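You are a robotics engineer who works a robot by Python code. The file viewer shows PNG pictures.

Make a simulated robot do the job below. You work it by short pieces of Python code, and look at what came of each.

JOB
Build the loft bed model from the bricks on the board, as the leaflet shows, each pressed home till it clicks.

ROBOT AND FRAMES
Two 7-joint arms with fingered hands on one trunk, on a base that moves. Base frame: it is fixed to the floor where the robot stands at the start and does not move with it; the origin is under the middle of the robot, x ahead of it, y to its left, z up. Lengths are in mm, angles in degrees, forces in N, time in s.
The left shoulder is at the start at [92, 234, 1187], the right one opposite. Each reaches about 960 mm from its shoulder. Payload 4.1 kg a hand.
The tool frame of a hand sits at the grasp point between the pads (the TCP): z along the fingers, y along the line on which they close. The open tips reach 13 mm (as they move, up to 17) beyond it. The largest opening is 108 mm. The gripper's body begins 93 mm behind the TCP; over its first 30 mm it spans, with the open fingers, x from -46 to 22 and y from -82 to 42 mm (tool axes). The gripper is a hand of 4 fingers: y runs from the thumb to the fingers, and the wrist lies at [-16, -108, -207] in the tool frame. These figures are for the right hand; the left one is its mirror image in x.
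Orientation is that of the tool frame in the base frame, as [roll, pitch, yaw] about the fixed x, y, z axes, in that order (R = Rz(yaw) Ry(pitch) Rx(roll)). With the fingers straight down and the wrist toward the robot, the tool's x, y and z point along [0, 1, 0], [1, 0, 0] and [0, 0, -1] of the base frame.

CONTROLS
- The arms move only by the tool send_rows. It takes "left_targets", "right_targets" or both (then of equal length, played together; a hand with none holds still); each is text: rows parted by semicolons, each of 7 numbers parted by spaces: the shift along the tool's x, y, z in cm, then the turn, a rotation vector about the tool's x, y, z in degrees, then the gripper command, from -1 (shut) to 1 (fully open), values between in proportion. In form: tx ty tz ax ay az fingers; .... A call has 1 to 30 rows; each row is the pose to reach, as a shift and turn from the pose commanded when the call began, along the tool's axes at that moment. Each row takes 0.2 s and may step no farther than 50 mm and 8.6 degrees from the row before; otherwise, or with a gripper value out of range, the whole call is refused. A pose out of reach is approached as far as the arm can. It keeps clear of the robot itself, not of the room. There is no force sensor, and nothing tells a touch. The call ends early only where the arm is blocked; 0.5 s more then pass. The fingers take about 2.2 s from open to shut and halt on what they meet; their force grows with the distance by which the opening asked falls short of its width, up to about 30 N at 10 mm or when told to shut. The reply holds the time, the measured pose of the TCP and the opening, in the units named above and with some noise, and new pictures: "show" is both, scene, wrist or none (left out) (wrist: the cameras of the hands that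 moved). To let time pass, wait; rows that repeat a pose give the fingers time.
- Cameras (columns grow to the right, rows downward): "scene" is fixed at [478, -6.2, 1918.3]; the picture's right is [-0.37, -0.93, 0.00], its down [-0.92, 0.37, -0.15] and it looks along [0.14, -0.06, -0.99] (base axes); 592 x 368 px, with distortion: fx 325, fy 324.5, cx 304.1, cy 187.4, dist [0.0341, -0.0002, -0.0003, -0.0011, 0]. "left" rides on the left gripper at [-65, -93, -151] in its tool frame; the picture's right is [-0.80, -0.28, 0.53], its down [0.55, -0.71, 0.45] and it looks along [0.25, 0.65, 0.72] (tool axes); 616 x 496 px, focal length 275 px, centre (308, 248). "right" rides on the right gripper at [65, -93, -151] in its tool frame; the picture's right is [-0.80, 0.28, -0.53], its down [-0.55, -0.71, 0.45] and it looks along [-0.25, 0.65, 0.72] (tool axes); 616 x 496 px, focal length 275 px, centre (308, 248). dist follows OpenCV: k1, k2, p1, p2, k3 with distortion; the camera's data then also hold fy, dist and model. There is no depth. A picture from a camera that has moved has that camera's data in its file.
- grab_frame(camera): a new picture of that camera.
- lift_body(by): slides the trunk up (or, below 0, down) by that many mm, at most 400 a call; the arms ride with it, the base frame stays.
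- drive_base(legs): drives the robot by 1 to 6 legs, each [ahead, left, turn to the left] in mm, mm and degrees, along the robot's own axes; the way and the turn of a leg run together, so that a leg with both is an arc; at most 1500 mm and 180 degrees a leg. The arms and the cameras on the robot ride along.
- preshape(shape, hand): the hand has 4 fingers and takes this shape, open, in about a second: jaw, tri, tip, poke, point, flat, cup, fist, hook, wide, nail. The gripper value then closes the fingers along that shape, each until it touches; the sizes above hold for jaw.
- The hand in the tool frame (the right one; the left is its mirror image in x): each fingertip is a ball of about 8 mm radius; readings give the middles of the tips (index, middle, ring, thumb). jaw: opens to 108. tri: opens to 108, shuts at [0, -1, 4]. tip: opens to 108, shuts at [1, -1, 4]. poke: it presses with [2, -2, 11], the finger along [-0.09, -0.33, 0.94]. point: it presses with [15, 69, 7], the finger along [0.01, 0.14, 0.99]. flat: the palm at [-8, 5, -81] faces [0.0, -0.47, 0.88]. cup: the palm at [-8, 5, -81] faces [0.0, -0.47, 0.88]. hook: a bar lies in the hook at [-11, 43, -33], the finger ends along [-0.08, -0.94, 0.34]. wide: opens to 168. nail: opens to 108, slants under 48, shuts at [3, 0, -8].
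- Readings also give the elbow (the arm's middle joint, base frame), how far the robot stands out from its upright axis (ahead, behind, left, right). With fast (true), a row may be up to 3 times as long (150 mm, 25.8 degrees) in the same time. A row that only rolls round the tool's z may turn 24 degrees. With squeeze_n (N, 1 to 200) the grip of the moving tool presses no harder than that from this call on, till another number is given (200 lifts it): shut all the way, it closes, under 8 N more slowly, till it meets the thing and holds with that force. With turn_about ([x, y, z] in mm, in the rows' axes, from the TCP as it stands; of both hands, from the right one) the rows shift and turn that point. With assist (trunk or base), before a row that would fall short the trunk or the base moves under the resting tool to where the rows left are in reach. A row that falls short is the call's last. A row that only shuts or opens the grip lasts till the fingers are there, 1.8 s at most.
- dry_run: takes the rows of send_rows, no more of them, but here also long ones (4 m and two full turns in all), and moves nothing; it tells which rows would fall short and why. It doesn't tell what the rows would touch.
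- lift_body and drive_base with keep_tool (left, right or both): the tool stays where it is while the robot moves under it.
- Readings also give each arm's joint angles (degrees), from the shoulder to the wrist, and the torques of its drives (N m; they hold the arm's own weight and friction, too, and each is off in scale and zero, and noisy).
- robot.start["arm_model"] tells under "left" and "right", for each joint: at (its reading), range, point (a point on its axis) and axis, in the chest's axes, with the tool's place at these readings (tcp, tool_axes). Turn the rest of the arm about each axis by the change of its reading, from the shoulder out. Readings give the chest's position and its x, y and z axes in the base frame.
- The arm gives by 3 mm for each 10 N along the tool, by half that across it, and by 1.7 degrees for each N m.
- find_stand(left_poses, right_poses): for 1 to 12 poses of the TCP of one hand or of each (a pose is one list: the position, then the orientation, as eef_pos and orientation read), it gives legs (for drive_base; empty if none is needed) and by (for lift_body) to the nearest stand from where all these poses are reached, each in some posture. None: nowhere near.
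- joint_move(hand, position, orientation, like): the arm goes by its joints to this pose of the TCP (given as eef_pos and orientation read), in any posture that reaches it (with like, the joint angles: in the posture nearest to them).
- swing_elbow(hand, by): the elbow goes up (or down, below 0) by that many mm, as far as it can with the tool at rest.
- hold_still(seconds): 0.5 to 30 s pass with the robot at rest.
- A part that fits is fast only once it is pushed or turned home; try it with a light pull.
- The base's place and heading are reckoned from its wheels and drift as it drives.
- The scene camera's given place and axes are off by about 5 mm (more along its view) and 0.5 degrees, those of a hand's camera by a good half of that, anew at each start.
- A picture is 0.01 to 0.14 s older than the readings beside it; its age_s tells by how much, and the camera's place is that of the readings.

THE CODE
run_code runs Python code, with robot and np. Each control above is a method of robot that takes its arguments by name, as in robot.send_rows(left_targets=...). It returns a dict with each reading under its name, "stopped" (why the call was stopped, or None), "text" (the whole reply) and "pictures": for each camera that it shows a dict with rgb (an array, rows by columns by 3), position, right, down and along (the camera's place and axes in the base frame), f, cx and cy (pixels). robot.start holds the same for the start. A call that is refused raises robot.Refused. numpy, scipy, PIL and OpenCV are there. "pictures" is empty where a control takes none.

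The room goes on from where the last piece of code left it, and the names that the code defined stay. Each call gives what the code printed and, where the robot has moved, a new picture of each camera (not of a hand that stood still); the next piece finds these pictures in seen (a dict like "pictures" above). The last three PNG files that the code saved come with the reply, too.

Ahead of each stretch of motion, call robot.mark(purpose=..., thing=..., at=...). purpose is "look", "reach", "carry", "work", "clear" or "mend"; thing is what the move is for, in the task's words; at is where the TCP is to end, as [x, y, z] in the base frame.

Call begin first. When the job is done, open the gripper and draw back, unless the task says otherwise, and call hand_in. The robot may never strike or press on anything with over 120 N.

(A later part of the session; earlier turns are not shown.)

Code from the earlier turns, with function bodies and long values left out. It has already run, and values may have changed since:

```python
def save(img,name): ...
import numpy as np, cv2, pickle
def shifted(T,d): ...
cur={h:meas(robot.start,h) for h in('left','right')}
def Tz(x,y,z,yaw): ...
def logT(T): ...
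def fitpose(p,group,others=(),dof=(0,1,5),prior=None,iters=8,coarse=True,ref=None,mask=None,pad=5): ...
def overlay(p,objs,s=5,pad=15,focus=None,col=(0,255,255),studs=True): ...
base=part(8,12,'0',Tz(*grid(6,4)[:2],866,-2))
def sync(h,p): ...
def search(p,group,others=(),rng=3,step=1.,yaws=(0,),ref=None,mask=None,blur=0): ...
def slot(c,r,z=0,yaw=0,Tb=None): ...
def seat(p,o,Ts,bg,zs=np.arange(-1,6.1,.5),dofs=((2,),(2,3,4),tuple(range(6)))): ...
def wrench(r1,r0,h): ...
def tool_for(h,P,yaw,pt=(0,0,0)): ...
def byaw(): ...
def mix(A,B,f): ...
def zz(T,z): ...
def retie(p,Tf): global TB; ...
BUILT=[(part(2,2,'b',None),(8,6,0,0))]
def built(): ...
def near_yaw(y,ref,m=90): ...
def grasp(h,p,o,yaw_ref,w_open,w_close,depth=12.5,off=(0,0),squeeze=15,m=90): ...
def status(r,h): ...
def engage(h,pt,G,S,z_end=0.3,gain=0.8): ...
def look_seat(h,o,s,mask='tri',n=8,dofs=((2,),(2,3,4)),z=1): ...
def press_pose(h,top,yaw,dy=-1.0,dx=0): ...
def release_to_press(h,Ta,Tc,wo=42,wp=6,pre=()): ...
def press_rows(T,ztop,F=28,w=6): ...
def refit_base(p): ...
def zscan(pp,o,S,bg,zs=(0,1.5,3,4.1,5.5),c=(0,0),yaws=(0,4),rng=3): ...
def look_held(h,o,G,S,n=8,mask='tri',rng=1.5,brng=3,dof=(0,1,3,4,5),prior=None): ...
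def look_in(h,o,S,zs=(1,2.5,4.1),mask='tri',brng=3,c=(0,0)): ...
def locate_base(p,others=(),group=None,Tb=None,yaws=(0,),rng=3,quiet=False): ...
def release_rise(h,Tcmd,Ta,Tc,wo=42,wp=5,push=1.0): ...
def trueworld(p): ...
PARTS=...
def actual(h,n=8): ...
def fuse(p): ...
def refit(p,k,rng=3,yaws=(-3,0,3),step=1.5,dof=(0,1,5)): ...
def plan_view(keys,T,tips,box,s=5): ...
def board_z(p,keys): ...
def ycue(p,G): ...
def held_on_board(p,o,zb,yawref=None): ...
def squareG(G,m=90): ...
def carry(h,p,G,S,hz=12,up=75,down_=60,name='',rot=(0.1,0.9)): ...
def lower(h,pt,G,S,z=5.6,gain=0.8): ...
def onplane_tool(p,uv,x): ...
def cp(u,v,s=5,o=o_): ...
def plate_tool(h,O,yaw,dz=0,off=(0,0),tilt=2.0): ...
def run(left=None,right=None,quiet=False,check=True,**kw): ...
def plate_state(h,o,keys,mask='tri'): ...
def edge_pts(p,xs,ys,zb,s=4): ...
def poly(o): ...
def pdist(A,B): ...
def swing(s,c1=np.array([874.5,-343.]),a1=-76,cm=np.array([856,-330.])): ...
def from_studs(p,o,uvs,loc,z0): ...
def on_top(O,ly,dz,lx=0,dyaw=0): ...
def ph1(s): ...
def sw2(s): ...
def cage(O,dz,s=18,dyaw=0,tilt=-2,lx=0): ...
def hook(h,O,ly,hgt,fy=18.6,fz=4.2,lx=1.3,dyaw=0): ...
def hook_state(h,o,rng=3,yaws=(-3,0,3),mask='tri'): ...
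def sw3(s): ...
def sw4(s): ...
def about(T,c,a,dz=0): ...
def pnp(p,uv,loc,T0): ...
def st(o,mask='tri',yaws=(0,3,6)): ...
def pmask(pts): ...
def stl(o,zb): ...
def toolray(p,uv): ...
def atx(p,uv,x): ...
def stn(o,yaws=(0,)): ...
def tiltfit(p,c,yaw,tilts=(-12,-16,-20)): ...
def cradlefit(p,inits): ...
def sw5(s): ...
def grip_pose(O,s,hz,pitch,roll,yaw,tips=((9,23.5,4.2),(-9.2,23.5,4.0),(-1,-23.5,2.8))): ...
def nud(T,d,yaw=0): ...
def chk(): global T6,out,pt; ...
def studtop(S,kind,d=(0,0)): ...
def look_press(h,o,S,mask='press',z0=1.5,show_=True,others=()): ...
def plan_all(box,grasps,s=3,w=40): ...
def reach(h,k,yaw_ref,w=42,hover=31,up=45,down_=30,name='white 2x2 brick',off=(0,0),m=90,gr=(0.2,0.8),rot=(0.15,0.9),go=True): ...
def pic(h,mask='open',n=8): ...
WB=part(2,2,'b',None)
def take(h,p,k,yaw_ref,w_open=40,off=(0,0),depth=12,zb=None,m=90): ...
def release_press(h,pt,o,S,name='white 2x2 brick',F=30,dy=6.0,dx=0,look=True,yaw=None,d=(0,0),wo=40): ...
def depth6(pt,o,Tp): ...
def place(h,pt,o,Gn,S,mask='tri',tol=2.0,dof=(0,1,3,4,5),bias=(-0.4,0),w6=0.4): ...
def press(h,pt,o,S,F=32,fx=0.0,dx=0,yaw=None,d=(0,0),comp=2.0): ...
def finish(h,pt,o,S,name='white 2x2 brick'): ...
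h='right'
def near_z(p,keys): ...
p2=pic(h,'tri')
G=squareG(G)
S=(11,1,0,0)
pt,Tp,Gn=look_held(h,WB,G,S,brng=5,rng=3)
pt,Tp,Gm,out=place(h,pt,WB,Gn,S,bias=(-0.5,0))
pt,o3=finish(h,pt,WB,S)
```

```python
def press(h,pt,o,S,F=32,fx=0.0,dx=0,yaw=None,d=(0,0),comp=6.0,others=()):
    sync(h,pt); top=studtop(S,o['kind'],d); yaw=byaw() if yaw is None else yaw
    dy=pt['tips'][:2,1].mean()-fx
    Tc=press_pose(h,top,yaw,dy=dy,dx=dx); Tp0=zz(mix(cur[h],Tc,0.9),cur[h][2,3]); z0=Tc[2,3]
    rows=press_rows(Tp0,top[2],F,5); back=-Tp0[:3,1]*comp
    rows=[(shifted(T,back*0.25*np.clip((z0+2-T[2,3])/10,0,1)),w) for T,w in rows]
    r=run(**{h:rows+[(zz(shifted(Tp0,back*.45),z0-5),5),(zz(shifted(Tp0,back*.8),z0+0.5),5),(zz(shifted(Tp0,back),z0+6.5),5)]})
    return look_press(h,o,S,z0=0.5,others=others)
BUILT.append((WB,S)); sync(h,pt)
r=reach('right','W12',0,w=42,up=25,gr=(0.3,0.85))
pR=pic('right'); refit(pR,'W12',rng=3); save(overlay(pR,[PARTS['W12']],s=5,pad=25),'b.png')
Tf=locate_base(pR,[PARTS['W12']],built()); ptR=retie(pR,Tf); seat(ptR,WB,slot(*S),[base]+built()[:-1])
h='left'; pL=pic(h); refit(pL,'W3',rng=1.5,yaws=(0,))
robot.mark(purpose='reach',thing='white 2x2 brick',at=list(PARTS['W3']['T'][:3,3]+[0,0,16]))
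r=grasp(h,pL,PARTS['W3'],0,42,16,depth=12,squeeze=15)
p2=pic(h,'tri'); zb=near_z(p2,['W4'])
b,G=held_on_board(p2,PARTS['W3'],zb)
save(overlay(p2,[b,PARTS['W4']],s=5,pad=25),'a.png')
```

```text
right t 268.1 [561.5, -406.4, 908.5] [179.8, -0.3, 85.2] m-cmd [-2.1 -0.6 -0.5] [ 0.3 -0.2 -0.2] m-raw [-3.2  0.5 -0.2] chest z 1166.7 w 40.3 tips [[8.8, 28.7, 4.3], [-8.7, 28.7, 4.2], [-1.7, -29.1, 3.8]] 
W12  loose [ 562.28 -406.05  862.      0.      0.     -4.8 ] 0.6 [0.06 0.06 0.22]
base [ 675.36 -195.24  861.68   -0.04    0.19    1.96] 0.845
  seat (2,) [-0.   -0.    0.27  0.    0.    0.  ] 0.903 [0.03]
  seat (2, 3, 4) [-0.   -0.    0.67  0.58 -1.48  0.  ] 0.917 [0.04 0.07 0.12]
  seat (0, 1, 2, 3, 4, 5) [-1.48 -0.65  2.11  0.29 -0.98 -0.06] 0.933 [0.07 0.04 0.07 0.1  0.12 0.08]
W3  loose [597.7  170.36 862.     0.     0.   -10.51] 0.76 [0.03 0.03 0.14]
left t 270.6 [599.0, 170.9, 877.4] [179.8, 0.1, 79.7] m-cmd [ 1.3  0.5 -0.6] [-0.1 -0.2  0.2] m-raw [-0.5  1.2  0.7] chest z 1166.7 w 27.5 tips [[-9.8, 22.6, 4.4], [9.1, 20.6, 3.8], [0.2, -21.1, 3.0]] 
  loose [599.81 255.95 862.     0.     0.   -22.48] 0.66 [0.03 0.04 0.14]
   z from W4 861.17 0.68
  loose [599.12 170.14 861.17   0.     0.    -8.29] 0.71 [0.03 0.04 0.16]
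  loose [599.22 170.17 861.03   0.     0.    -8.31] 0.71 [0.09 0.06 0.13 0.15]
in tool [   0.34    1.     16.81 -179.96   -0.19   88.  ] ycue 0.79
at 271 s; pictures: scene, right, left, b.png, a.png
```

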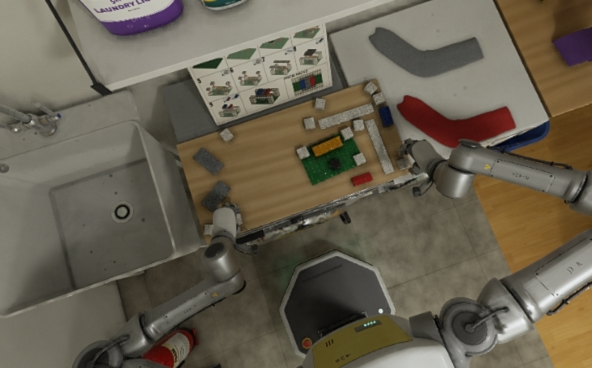

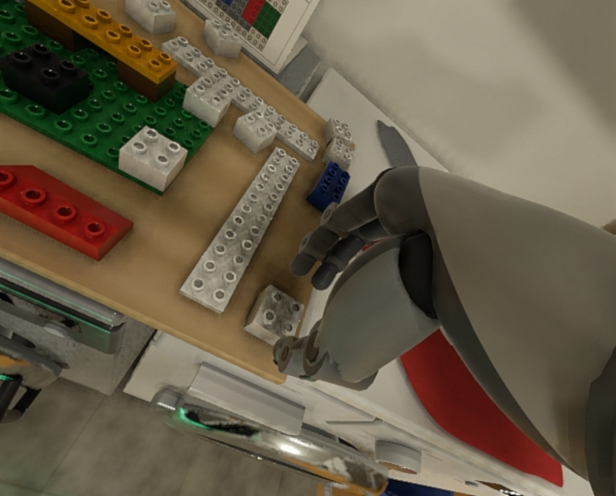

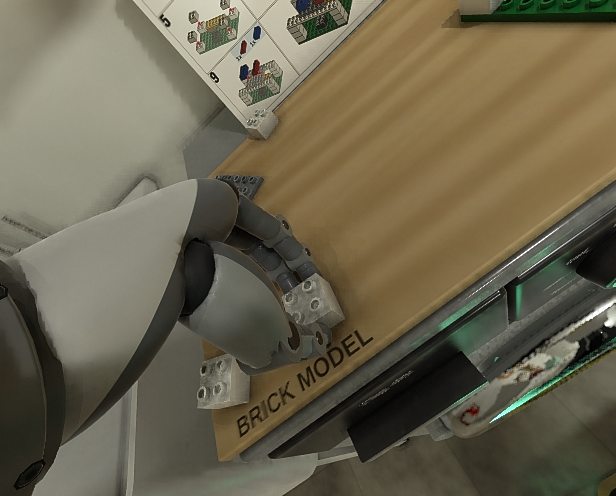

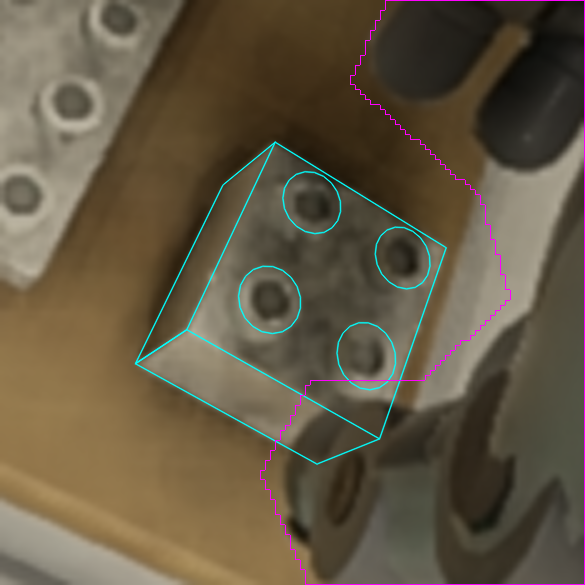

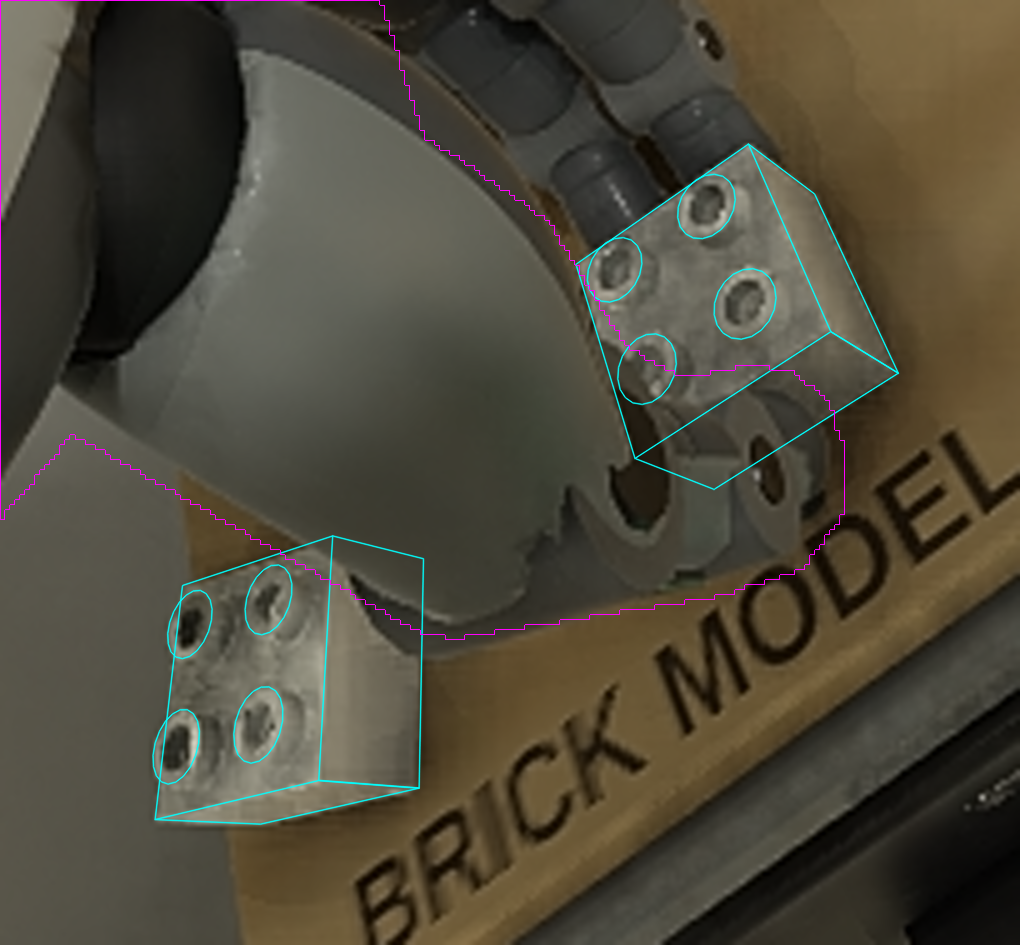

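```python
def deliver(h,p2,G,S,k,up=50,down_=45,bias=(-0.45,0)):
    G=squareG(G); PARTS.pop(k)
    r=carry(h,p2,G,S,up=up,down_=down_,name='white 2x2 brick')
    pt,Tp,Gn=look_held(h,WB,G,S,brng=5,rng=3)
    G6=depth6(pt,WB,Tp); print(pt['tips'][[0,1,3]].tolist())
    e=logT(np.linalg.inv(slot(*S))@Tp)
    save(overlay(pt,built()+[dict(WB,T=Tp)],s=3,pad=20),'b.png')
    if np.hypot(e[0],e[1])>6 or abs(e[5])>6 or abs(e[4])>7 or abs(e[3])>5 or abs(ycue(pt,Gn)-(0.6 if h=='left' else 0.1))>1.3:
        print('HOLD at hover'); return pt,Tp,Gn,None
    return place(h,pt,WB,Gn,S,bias=bias)
S=(1,1,0,0)
pt,Tp,Gm,out=deliver(h,p2,G,S,'W3')
for k in (4,5,6): print(BUILT[k][1],end=''); seat(pt,WB,slot(*BUILT[k][1]),[base]+[b for i,b in enumerate(built()) if i!=k],dofs=((2,),(2,3,4)))
```

```text
left t 274.0 [623.7, -118.2, 895.4] [179.9, 0.1, 89.4] m-cmd [ 0.1 -0.9 -0.4] [-0.1  0.1 -0.6] m-raw [-1.4 -0.5  0.6] chest z 1166.6 w 27.2 tips [[-9.8, 22.6, 4.4], [9.1, 20.6, 3.8], [0.2, -21.1, 3.0]] 
base [ 676.   -193.08  862.16   -0.14   -0.04    1.97] 0.793
tool [ 622.9  -118.31  895.53  179.99   -0.06   89.45] tool-cmd [-0.71 -1.05 -0.28]
part 0.72 in tool [   0.28    0.63   16.81 -179.76   -1.03   88.2 ] ycue 0.61
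ERR [-1.87 -3.17 11.72  0.31  1.02 -0.72]  with old G [-1.5  -3.13 11.71  0.1   0.18 -0.51]
  6dof in tool [   0.25    0.54   16.63 -179.59   -0.91   88.24] 0.717 ycue 0.5
[[-9.8, 22.6, 4.4], [9.1, 20.6, 3.8], [0.2, -21.1, 3.0]]
left t 275.2 [625.0, -115.7, 890.8] [178.9, 0.5, 90.4] m-cmd [ 0.9 -0.   0.8] [-0.3 -0.1  0.2] m-raw [-1.3 -0.7  1.5] chest z 1166.6 w 28.1 tips [[-9.8, 22.6, 4.4], [9.1, 20.6, 3.8], [0.2, -21.1, 3.0]] 
base [ 676.35 -193.63  862.33   -0.19   -0.21    2.08] 0.793
tool [ 624.21 -115.56  891.36  179.15    0.23   90.41] tool-cmd [0.15 0.1  1.36]
part 0.72 in tool [  0.16   0.69  16.81 179.16  -0.6   88.35] ycue 0.57
ERR [-0.32 -0.03  7.56 -1.09 -0.25 -0.02]  with old G [-0.38  0.1   7.56 -0.01  0.19  0.12]
  6dof in tool [ -0.04   0.35  16.27 179.21  -0.5   88.15] 0.717 ycue 0.2
left t 276.5 [624.9, -114.2, 886.8] [179.0, -0.2, 90.4] m-cmd [0.6 1.5 2.7] [-0.3 -0.3  0.1] m-raw [-1.5  1.   4.8] chest z 1168.8 w 28.5 tips [[-9.8, 22.6, 4.4], [9.1, 20.6, 3.8], [0.2, -21.1, 3.0]] 
force [ 1.3 -0.7 -6.4]
base [ 676.95 -192.74  862.12   -0.15   -0.08    2.21] 0.787
tool [ 625.01 -114.98  886.6   179.07   -0.34   90.38]
   [ 1.91  0.58  1.   -1.27 -1.27 -0.64] 0.602 in tool [ 0.9  2.5 18.6] ycue 2.14
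   [ 0.66  0.13  2.5  -0.91 -0.71 -0.36] 0.647 in tool [ 0.4  1.3 17.1] ycue 1.08
   [-0.37 -0.33  4.1  -0.56 -0.66  0.02] 0.663 in tool [-0.1  0.3 15.5] ycue 0.09
(11, 7, 0, 0)  seat (2,) [ 0.   -0.   -0.02  0.    0.   -0.  ] 0.81 [0.02]
  seat (2, 3, 4) [ 0.   -0.    0.05 -0.19 -0.21  0.  ] 0.812 [0.04 0.08 0.12]
(1, 7, 0, 0)  seat (2,) [ 0.    0.    0.05  0.    0.   -0.  ] 0.341 [0.09]
  seat (2, 3, 4) [ 0.    0.    0.25  0.84  0.1  -0.  ] 0.351 [0.12 0.32 0.49]
(11, 1, 0, 0)  seat (2,) [ 0.    0.    0.01  0.    0.   -0.  ] 0.907 [0.01]
  seat (2, 3, 4) [ 0.    0.    0.21 -0.39 -0.35 -0.  ] 0.909 [0.02 0.04 0.04]
at 277 s; pictures: scene, left, b.png, a.png
```

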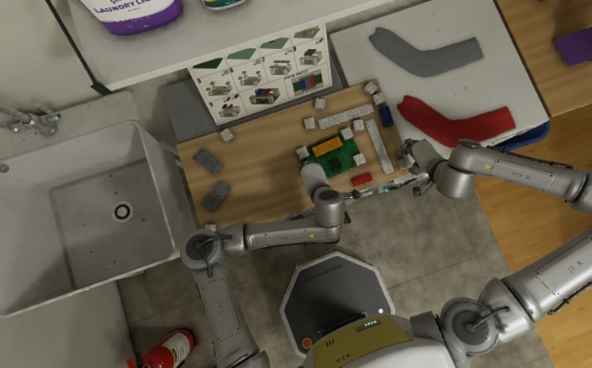

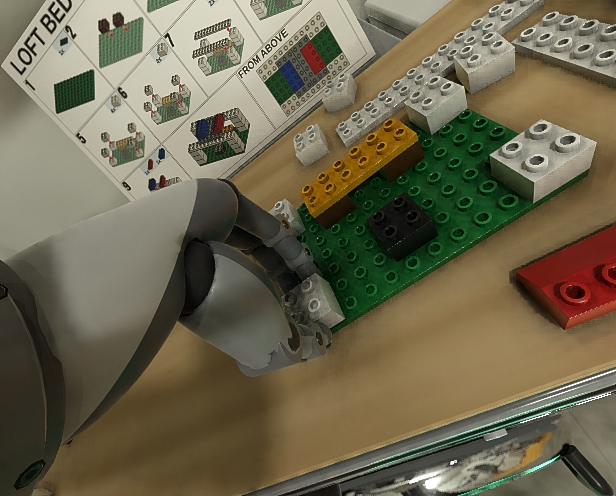

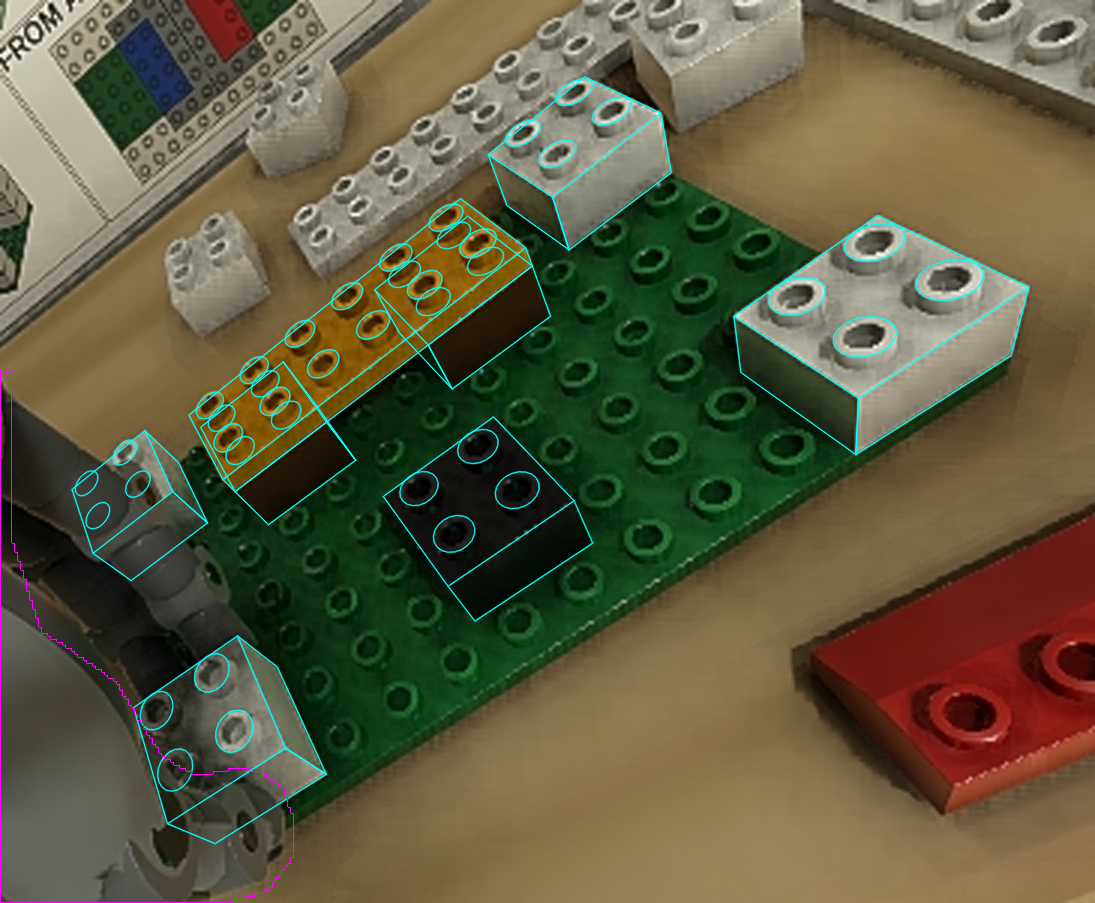

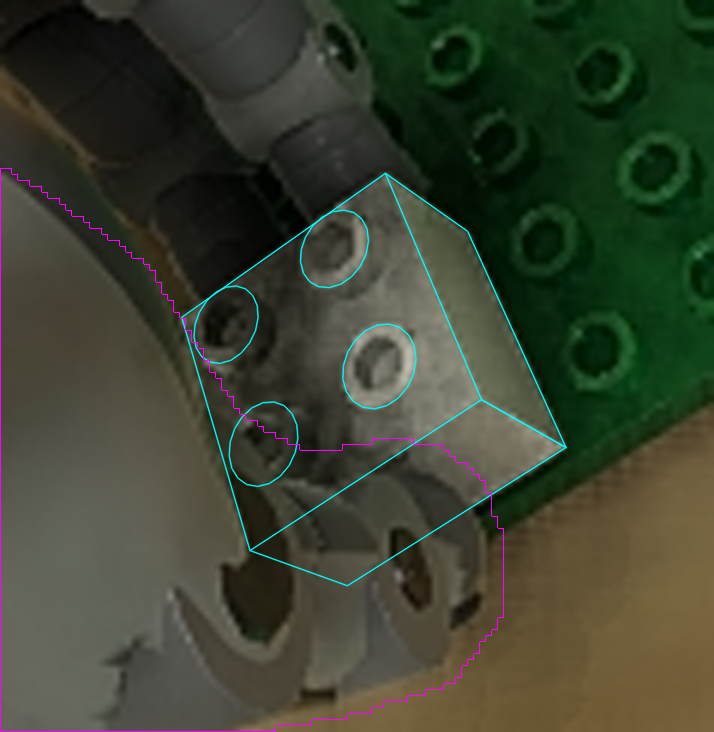

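```python
pt,o3=finish(h,pt,WB,S)
```

```text
left t 279.6 [616.8, -114.8, 908.9] [179.9, -0.2, 92.1] m-cmd [-1.1  0.2 -1.4] [ 0.2 -0.1 -0.1] m-raw [-2.5  0.4  1.7] chest z 1168.4 w 4.6 tips [[-9.2, 10.8, 4.9], [8.6, 9.8, 6.0], [-0.6, -10.9, 3.5]] 
base [ 675.95 -192.56  862.07   -0.08   -0.08    2.14] 0.825
tool [ 616.55 -115.02  909.33  179.94   -0.29   92.11] tips [[-9.2, 10.8, 4.9], [8.6, 9.8, 6.0], [-0.6, -10.9, 3.5]]
  seat (2,) [ 0.    0.    3.11  0.    0.   -0.  ] 0.882 [0.05]
  seat (2, 3, 4) [ 0.    0.    2.93 -0.38  0.59  0.  ] 0.886 [0.08 0.18 0.24]
  seat (0, 1, 2, 3, 4, 5) [-0.39 -0.39  4.   -0.64 -0.07  0.13] 0.889 [0.07 0.06 0.13 0.24 0.28 0.12]
left t 282.1 [609.1, -115.1, 907.8] [-179.9, 0.2, 92.0] m-cmd [ 0.4 -0.1 -0.5] [-0.2  0.1 -0.1] m-raw [-2.4  0.1  1.6] chest z 1169.2 w 3.9 tips [[-8.8, 11.9, 6.0], [8.8, 12.2, 5.2], [0.4, -11.5, 3.9]] 
base [ 675.66 -191.71  862.12   -0.09   -0.05    2.41] 0.817
tool [ 609.13 -114.88  907.88 -179.81    0.11   92.06] tips [[-8.8, 11.9, 6.0], [8.8, 12.2, 5.2], [0.4, -11.5, 3.9]]
  seat (2,) [ 0.   -0.   -0.76  0.    0.    0.  ] 0.872 [0.19]
  seat (2, 3, 4) [ 0.   -0.   -0.01  0.72  1.17  0.  ] 0.871 [0.18 0.27 0.49]
  seat (0, 1, 2, 3, 4, 5) [ 0.02 -0.15 -0.1   0.07  1.11  0.37] 0.893 [0.06 0.05 0.19 0.27 0.47 0.15]
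at 282 s; pictures: scene, left, a.png
```

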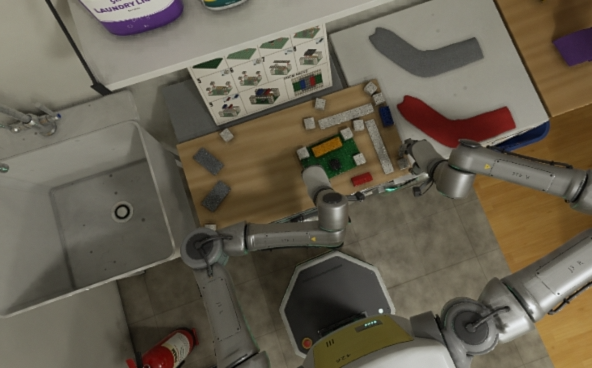

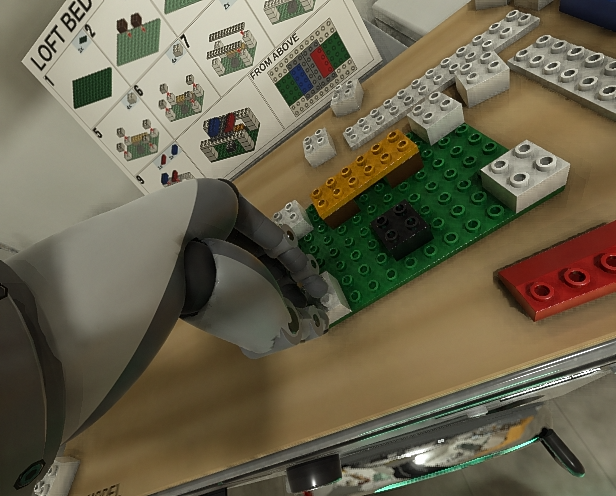

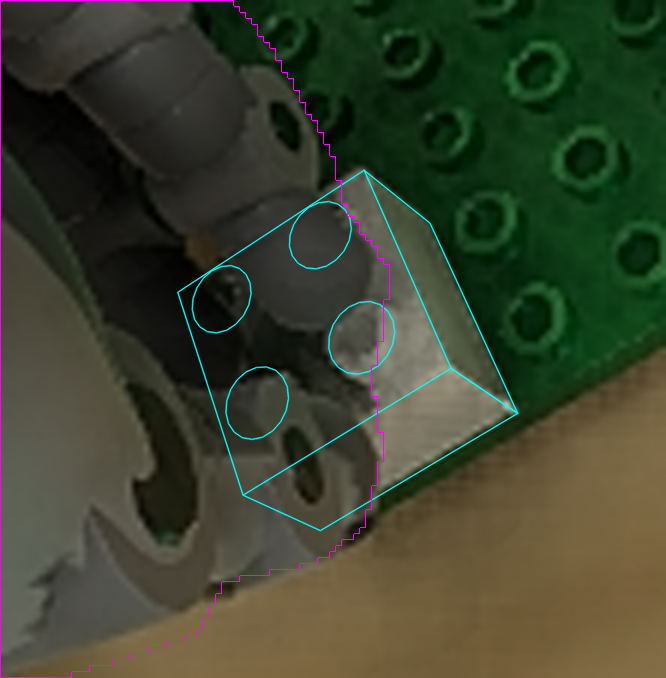

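```python
BUILT.append((WB,S)); sync(h,pt)
r=reach('left','W4',-20,w=44,up=25,gr=(0.3,0.85))
pL=pic('left'); refit(pL,'W4',rng=4); save(overlay(pL,[PARTS['W4']],s=5,pad=25),'b.png')
def pickup(h,k,yaw_ref,zkeys,w=41,off=(0,0),depth=12):
    p=pic(h); refit(p,k,rng=1.5,yaws=(0,))
    robot.mark(purpose='reach',thing='white 2x2 brick',at=list(PARTS[k]['T'][:3,3]+[0,0,16]))
    r=grasp(h,p,PARTS[k],yaw_ref,w,16,depth=depth,squeeze=15,off=off)
    p2=pic(h,'tri'); zs=[]
    if 'base' in zkeys: zs.append(locate_base(p2,[PARTS[k]],built())[2,3])
    kk=[z for z in zkeys if z!='base']
    if kk: zs.append(near_z(p2,kk))
    zb=float(np.nanmean(zs)) if zs else 861.5
    b,G=held_on_board(p2,PARTS[k],zb)
    save(overlay(p2,[b],s=5,pad=25),'a.png')
    return p2,b,G
h='right'
p2,b,G=pickup(h,'W12',0,['RB','base'])
```

```text
left t 285.7 [600.3, 253.6, 910.2] [179.8, 0.1, 67.7] m-cmd [ 0.2 -2.4  1.2] [-0.2 -0.1  0.4] m-raw [ 0.2 -1.9  4. ] chest z 1166.8 w 43.4 tips [[-8.2, 29.6, 3.7], [8.7, 29.7, 4.4], [2.0, -30.1, 2.9]] 
W4  loose [600.05 257.17 862.     0.     0.   -22.72] 0.7 [0.04 0.04 0.16]
W12  loose [ 563.01 -406.39  862.      0.      0.     -4.67] 0.65 [0.05 0.05 0.19]
right t 288.1 [564.4, -405.1, 877.9] [-180.0, 0.3, 85.2] m-cmd [ 1.4  1.3 -0.1] [-0.3  0.  -0.1] m-raw [-1.4  1.6  0.7] chest z 1166.8 w 27.1 tips [[9.2, 21.8, 4.3], [-9.7, 21.2, 4.1], [-1.1, -21.9, 3.2]] 
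base [ 674.97 -194.1   861.94   -0.22    0.27    2.41] 0.846
  loose [ 648.08 -359.2   862.      0.      0.     -2.83] 0.79 [0.03 0.02 0.02]
   z from RB 860.82 0.82
  loose [ 564.51 -406.08  861.38    0.      0.     -5.99] 0.56 [0.07 0.07 0.26]
  loose [ 564.27 -405.91  861.84    0.      0.     -5.9 ] 0.56 [0.22 0.14 0.37 0.27]
in tool [  -0.56    0.5    15.85 -179.64   -0.02   91.22] ycue 0.7
at 288 s; pictures: scene, right, left, b.png, a.png
```

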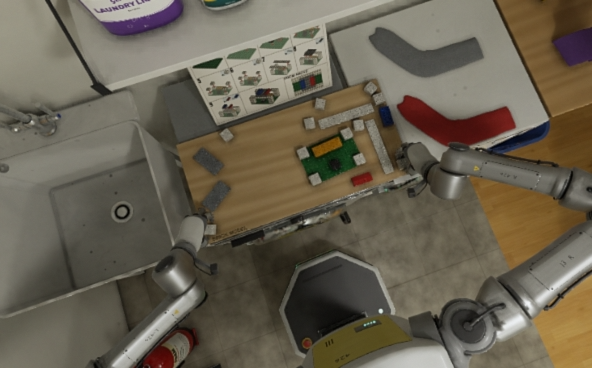

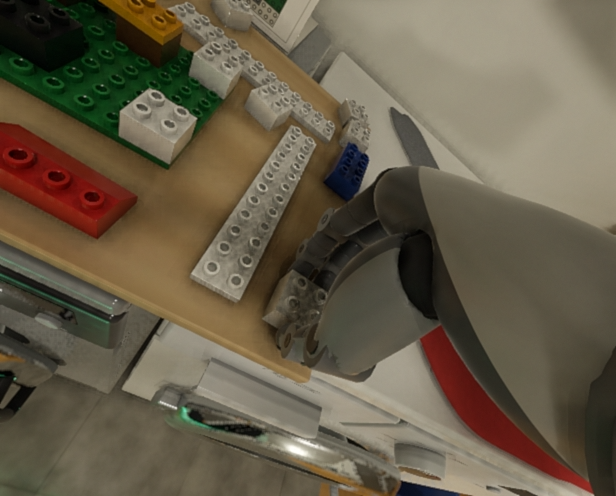

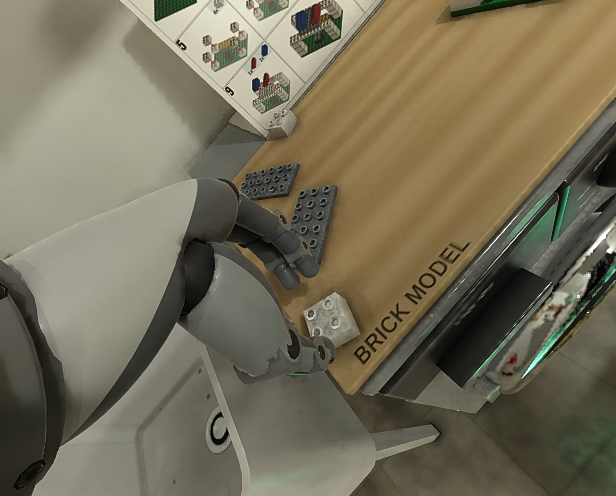

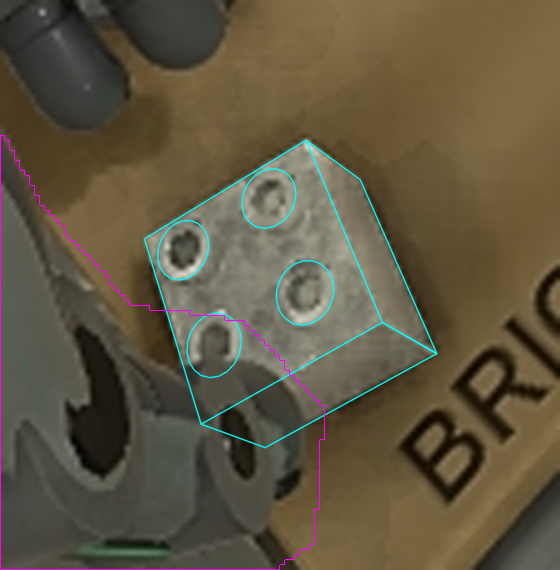

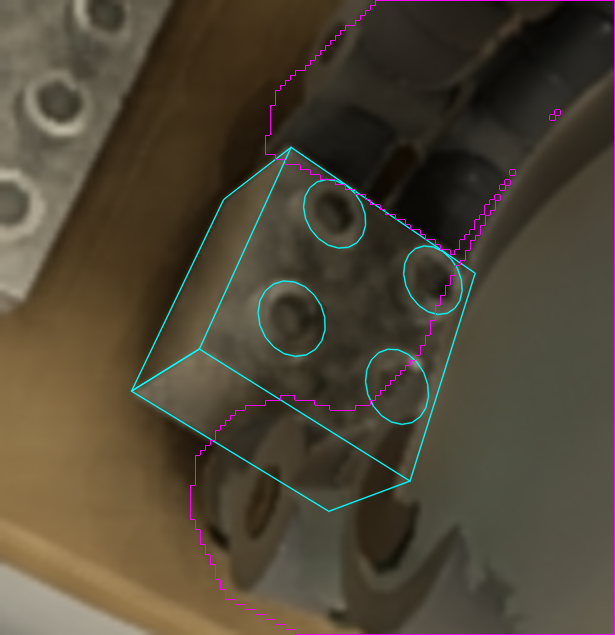

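```python
S=(11,7,19.2,0)
pt,Tp,Gm,out=deliver(h,p2,G,S,'W12',up=60)
```

```text
right t 290.8 [726.8, -269.8, 911.7] [179.9, 0.5, 93.8] m-cmd [ 0.4 -0.8 -2.3] [-0.1 -0.1  0.2] m-raw [-2.  -0.2 -0.8] chest z 1166.7 w 27.1 tips [[9.2, 21.8, 4.3], [-9.7, 21.2, 4.1], [-1.1, -21.9, 3.2]] 
base [ 674.54 -195.47  862.52    0.05    0.14    2.4 ] 0.79
tool [ 725.33 -269.31  912.21  179.81    0.57   93.77] tool-cmd [-1.11 -0.32 -1.83]
part 0.69 in tool [  -0.74    0.64   15.85 -179.98   -0.53   90.5 ] ycue 0.95
ERR [ 0.38  3.22 10.18 -0.54  0.33  0.88]  with old G [ 0.23  3.39 10.17 -0.2  -0.18  0.16]
  6dof in tool [  -0.37   -0.15   14.81 -179.92   -0.94   90.72] 0.693 ycue 0.23
[[9.2, 21.8, 4.3], [-9.7, 21.2, 4.1], [-1.1, -21.9, 3.2]]
right t 291.9 [725.3, -271.4, 909.5] [179.8, 0.1, 92.9] m-cmd [0.2 0.6 1.3] [-0.1  0.3  0. ] m-raw [-3.2  0.9  1. ] chest z 1166.7 w 27.1 tips [[9.2, 21.8, 4.3], [-9.7, 21.2, 4.1], [-1.1, -21.9, 3.2]] 
base [ 673.66 -194.15  861.82    0.03    0.14    2.36] 0.794
tool [ 724.85 -270.61  909.56  179.73    0.1    92.91] tool-cmd [-0.23  1.4   1.33]
part 0.66 in tool [ -0.77   0.5   15.85 179.92  -0.79  90.51] ycue 0.86
ERR [ 0.58  0.7   7.52 -0.18  0.52  0.04]  with old G [ 0.72  0.73  7.52 -0.07  0.26  0.05]
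  6dof in tool [ -0.35  -0.29  14.54 179.93  -0.82  90.75] 0.662 ycue 0.07
right t 293.2 [725.8, -271.2, 904.0] [179.5, -0.4, 92.9] m-cmd [1.6 0.2 2. ] [ 0.4  0.2 -0.1] m-raw [-2.   1.8  3. ] chest z 1168.1 w 27.5 tips [[9.2, 21.5, 3.9], [-9.7, 21.2, 4.1], [-1.1, -21.9, 3.2]] 
force [-0.1  1.6 -6.8]
base [ 674.68 -194.52  862.21    0.06    0.12    2.38] 0.796
tool [ 725.97 -271.44  903.99  179.42   -0.35   92.91]
   [ 1.64 -0.51  1.   -0.57 -0.29  0.71] 0.634 in tool [-1.7  1.4 16.8] ycue 1.74
   [ 0.69 -0.04  2.5  -0.62 -0.31  0.45] 0.649 in tool [-1.2  0.5 15.3] ycue 0.79
   [-0.32  0.43  4.1  -0.74 -0.2   0.18] 0.648 in tool [-0.7 -0.5 13.7] ycue -0.18
at 293 s; pictures: scene, right, b.png, a.png
```

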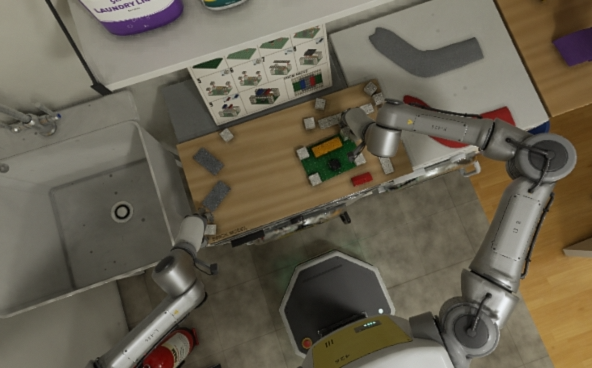

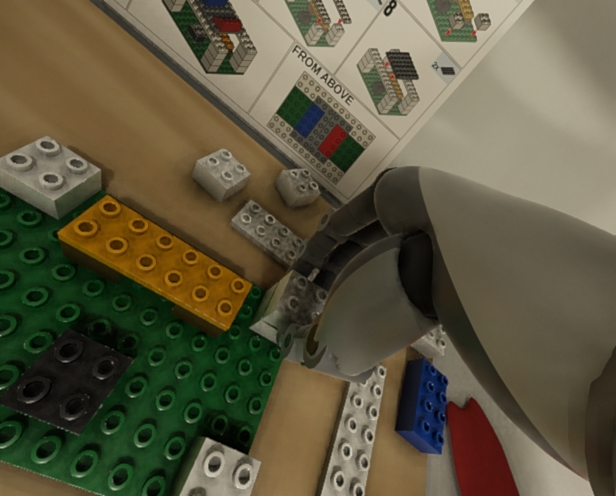

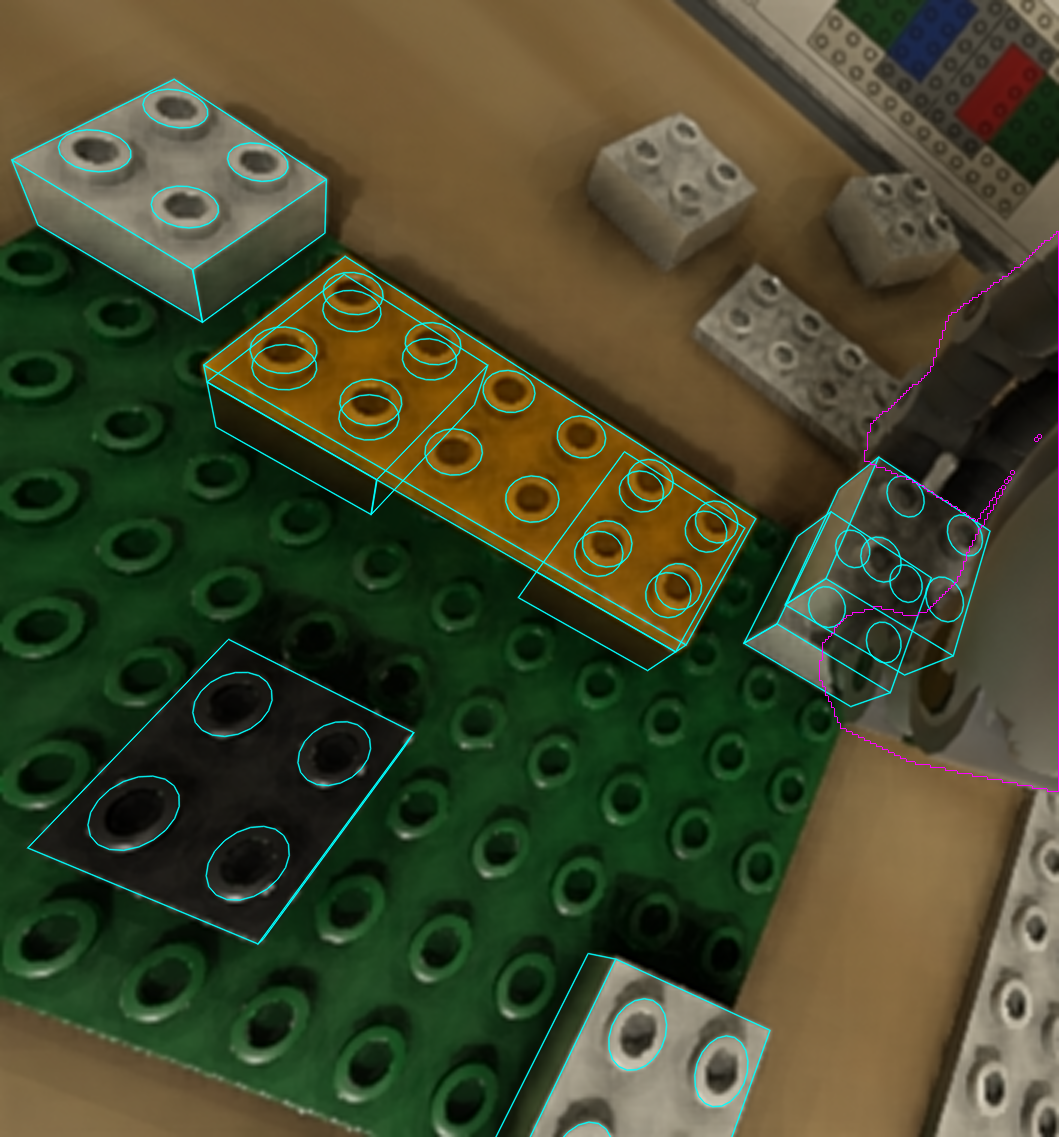

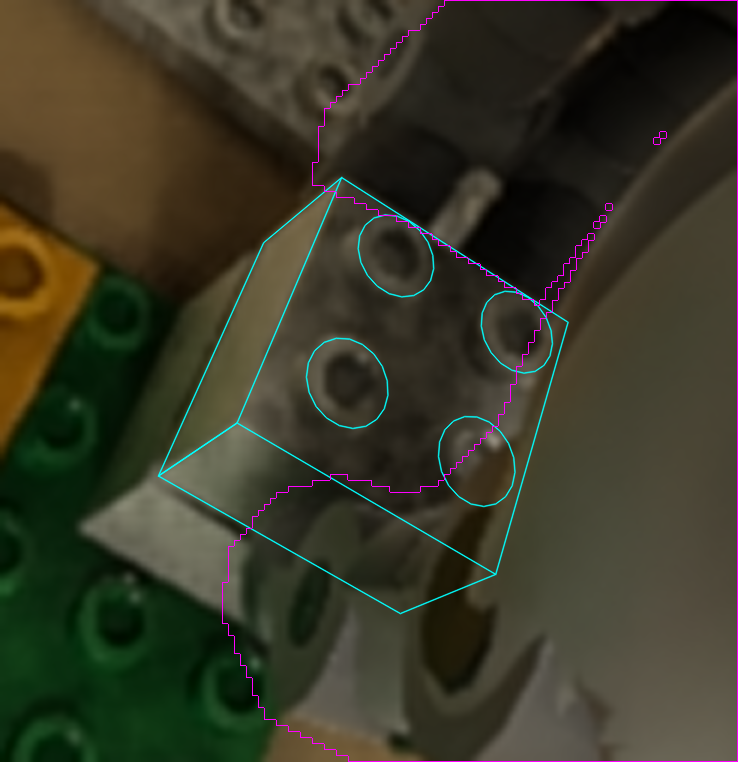

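```python
pt,o3=finish(h,pt,WB,S)
```

```text
right t 296.3 [718.3, -272.1, 928.5] [179.9, 0.2, 92.5] m-cmd [ 0.3  0.7 -1. ] [-0.2 -0.1  0.1] m-raw [-1.6  2.2  0.5] chest z 1168.5 w 5.3 tips [[9.4, 7.9, 3.7], [-10.3, 8.3, 4.3], [0.6, -9.2, 2.1]] 
base [ 674.23 -194.28  862.24   -0.09    0.09    2.4 ] 0.804
tool [ 717.32 -273.02  928.45  179.85    0.08   92.41] tips [[9.4, 7.9, 3.7], [-10.3, 8.3, 4.3], [0.6, -9.2, 2.1]]
  seat (2,) [ 0.   -0.    3.77  0.    0.    0.  ] 0.579 [0.16]
  seat (2, 3, 4) [ 0.   -0.    3.18 -0.66  0.91  0.  ] 0.612 [0.31 0.3  0.42]
  seat (0, 1, 2, 3, 4, 5) [ 1.73 -0.12 -0.31  1.39  0.8   0.33] 0.622 [0.27 0.18 0.42 0.48 0.52 0.35]
HOLD: not on its studs?
at 296 s; pictures: scene, right, a.png
```

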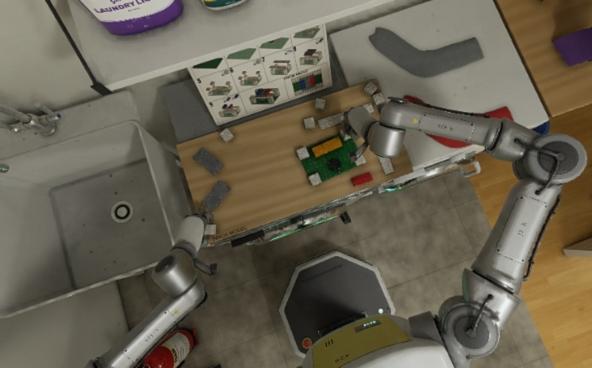

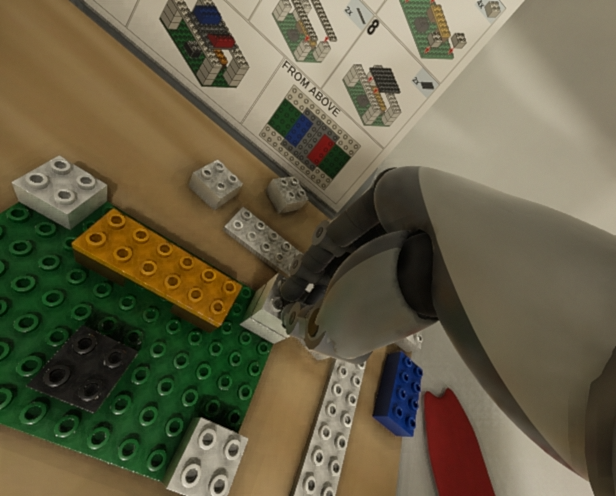

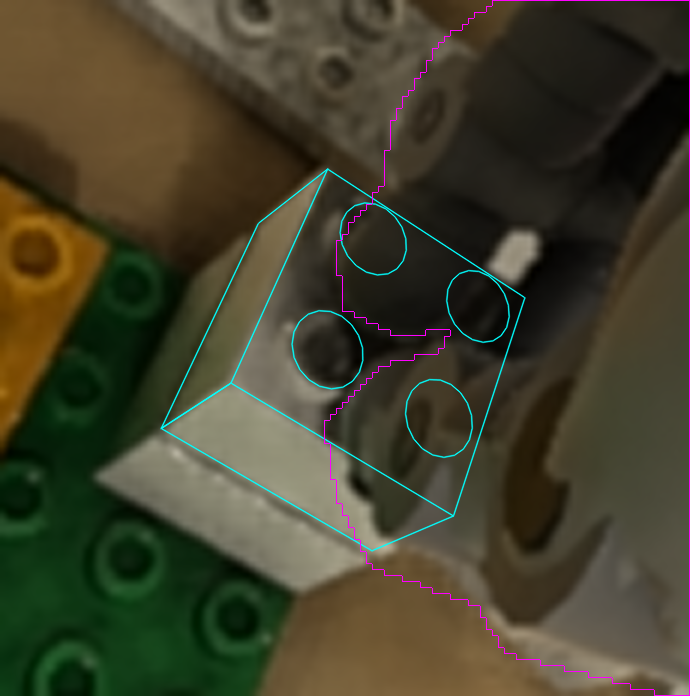

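```python
def offs(pt,o,S,z=3.2):
    bg=[base]+built(); T0=search(pt,[dict(o,T=slot(*S)@Tz(0,0,z,0))],bg,rng=2,step=0.5)
    T,I,e=fitpose(pt,[dict(o,T=T0)],bg,dof=(0,1,3,4,5),coarse=False,iters=10); x=logT(np.linalg.inv(slot(*S))@T); print('  at z',z,x.round(2),round(e,3)); return x
def finish(h,pt,o,S,name='white 2x2 brick'):
    pt,o3,rf=release_press(h,pt,o,S,dy=8,name=name)
    e=offs(pt,o,S,float(np.clip(logT(np.linalg.inv(slot(*S))@o3[1])[2],2,3.3))); e1=logT(np.linalg.inv(slot(*S))@o3[1])
    if np.hypot(e[0],e[1])>1.1 or abs(e[5])>2.5:
        print('HOLD: not on its studs?'); save(overlay(pt,[dict(o,T=o3[2])],s=6,pad=25),'a.png'); return pt,None
    pt,o3=press(h,pt,o,S,fx=float(np.clip(-0.3*e1[4],-2,2)))
    return pt,o3
e=offs(pt,WB,S)
if np.hypot(e[0],e[1])<0.8: pt,o3=press(h,pt,WB,S)
```

```text
at z 3.2 [0.22 0.33 3.2  0.1  0.39 0.43] 0.627
right t 298.8 [711.5, -273.7, 927.4] [179.9, 0.2, 92.5] m-cmd [ 0.1 -0.9 -0.1] [-0.2 -0.1  0.1] m-raw [-2.5  0.4  0.3] chest z 1168.4 w 5.3 tips [[10.5, 12.1, 5.3], [-8.9, 11.8, 4.4], [0.8, -10.8, 2.2]] 
base [ 674.23 -194.21  862.1    -0.12    0.12    2.42] 0.808
tool [ 711.12 -273.44  926.99  179.81    0.03   92.45] tips [[10.5, 12.1, 5.3], [-8.9, 11.8, 4.4], [0.8, -10.8, 2.2]]
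  seat (2,) [ 0.    0.    0.46  0.    0.   -0.  ] 0.656 [0.13]
  seat (2, 3, 4) [ 0.    0.   -0.62 -0.13  1.47 -0.  ] 0.68 [0.37 0.38 0.45]
  seat (0, 1, 2, 3, 4, 5) [-0.74  0.97  0.51  1.76  1.42 -0.18] 0.714 [0.3  0.17 0.45 0.53 0.48 0.28]
at 299 s; pictures: scene, right, a.png
```

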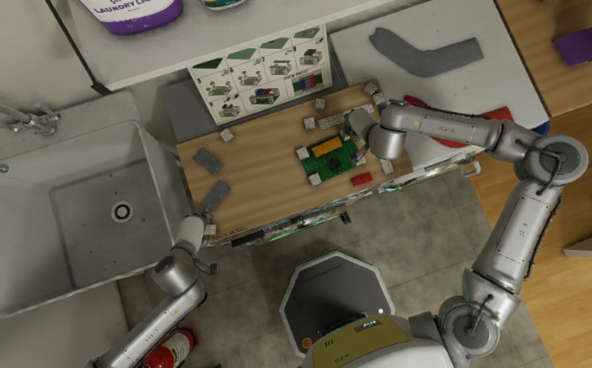

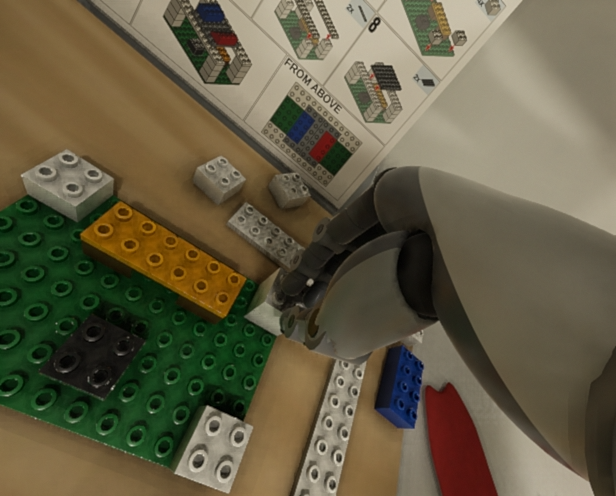

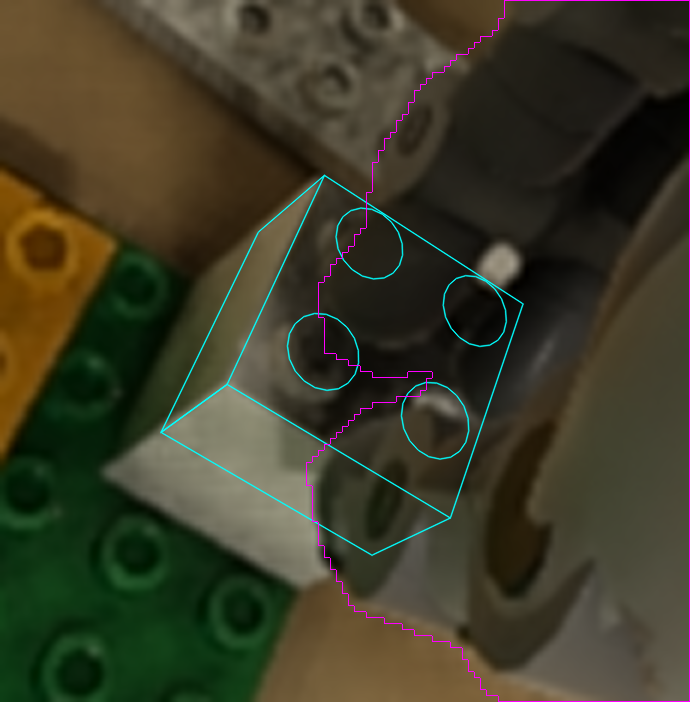

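```python
BUILT.append((WB,S)); sync(h,pt)
r=reach('right','W7',-15,w=38,up=18,down_=35,gr=(0.3,0.85),off=(1.5,1.5))
pR=pic('right'); refit(pR,'W7',rng=4); refit(pR,'RA',rng=3,yaws=(-1,0,1)); refit(pR,'Blue'); refit(pR,'RB',yaws=(-1,0,1))
Tf=locate_base(pR,[PARTS['W7']],built()); ptR=retie(pR,Tf); seat(ptR,WB,slot(*S),[base]+built()[:-1])
save(overlay(pR,[PARTS['W7'],PARTS['RA'],PARTS['Blue']],s=4,pad=15),'b.png')
save(plan_all((690,900,-460,-230),[('right','W7',-10)],s=4,w=37),'a.png')
```

```text
right t 300.7 [738.1, -323.5, 910.5] [-179.9, 0.3, 75.0] m-cmd [ 1.6 -1.3  1.5] [-0.3  0.2 -0.1] m-raw [-1.  -0.5  1.6] chest z 1168.6 w 35.9 tips [[8.9, 26.6, 3.5], [-9.3, 26.4, 5.4], [-1.5, -26.8, 2.6]] 
W7  loose [ 739.16 -322.22  862.      0.      0.    -15.33] 0.64 [0.06 0.05 0.25]
RA  loose [ 786.16 -298.38  862.      0.      0.     -3.11] 0.81 [0.02 0.02 0.02]
Blue  loose [ 732.56 -420.11  862.      0.      0.     -6.66] 0.89 [0.1  0.15 0.39]
RB  loose [ 647.59 -359.08  862.      0.      0.     -2.81] 0.89 [0.02 0.02 0.03]
base [ 673.78 -193.79  862.64    0.01    0.08    2.38] 0.794
  seat (2,) [0.   0.   0.25 0.   0.   0.  ] 0.855 [0.04]
  seat (2, 3, 4) [ 0.    0.    0.9  -0.54 -0.76 -0.  ] 0.87 [0.06 0.06 0.09]
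  seat (0, 1, 2, 3, 4, 5) [-0.18  0.27  1.31 -0.04 -0.7   0.03] 0.871 [0.06 0.04 0.08 0.13 0.15 0.07]
at 301 s; pictures: scene, right, b.png, a.png
```

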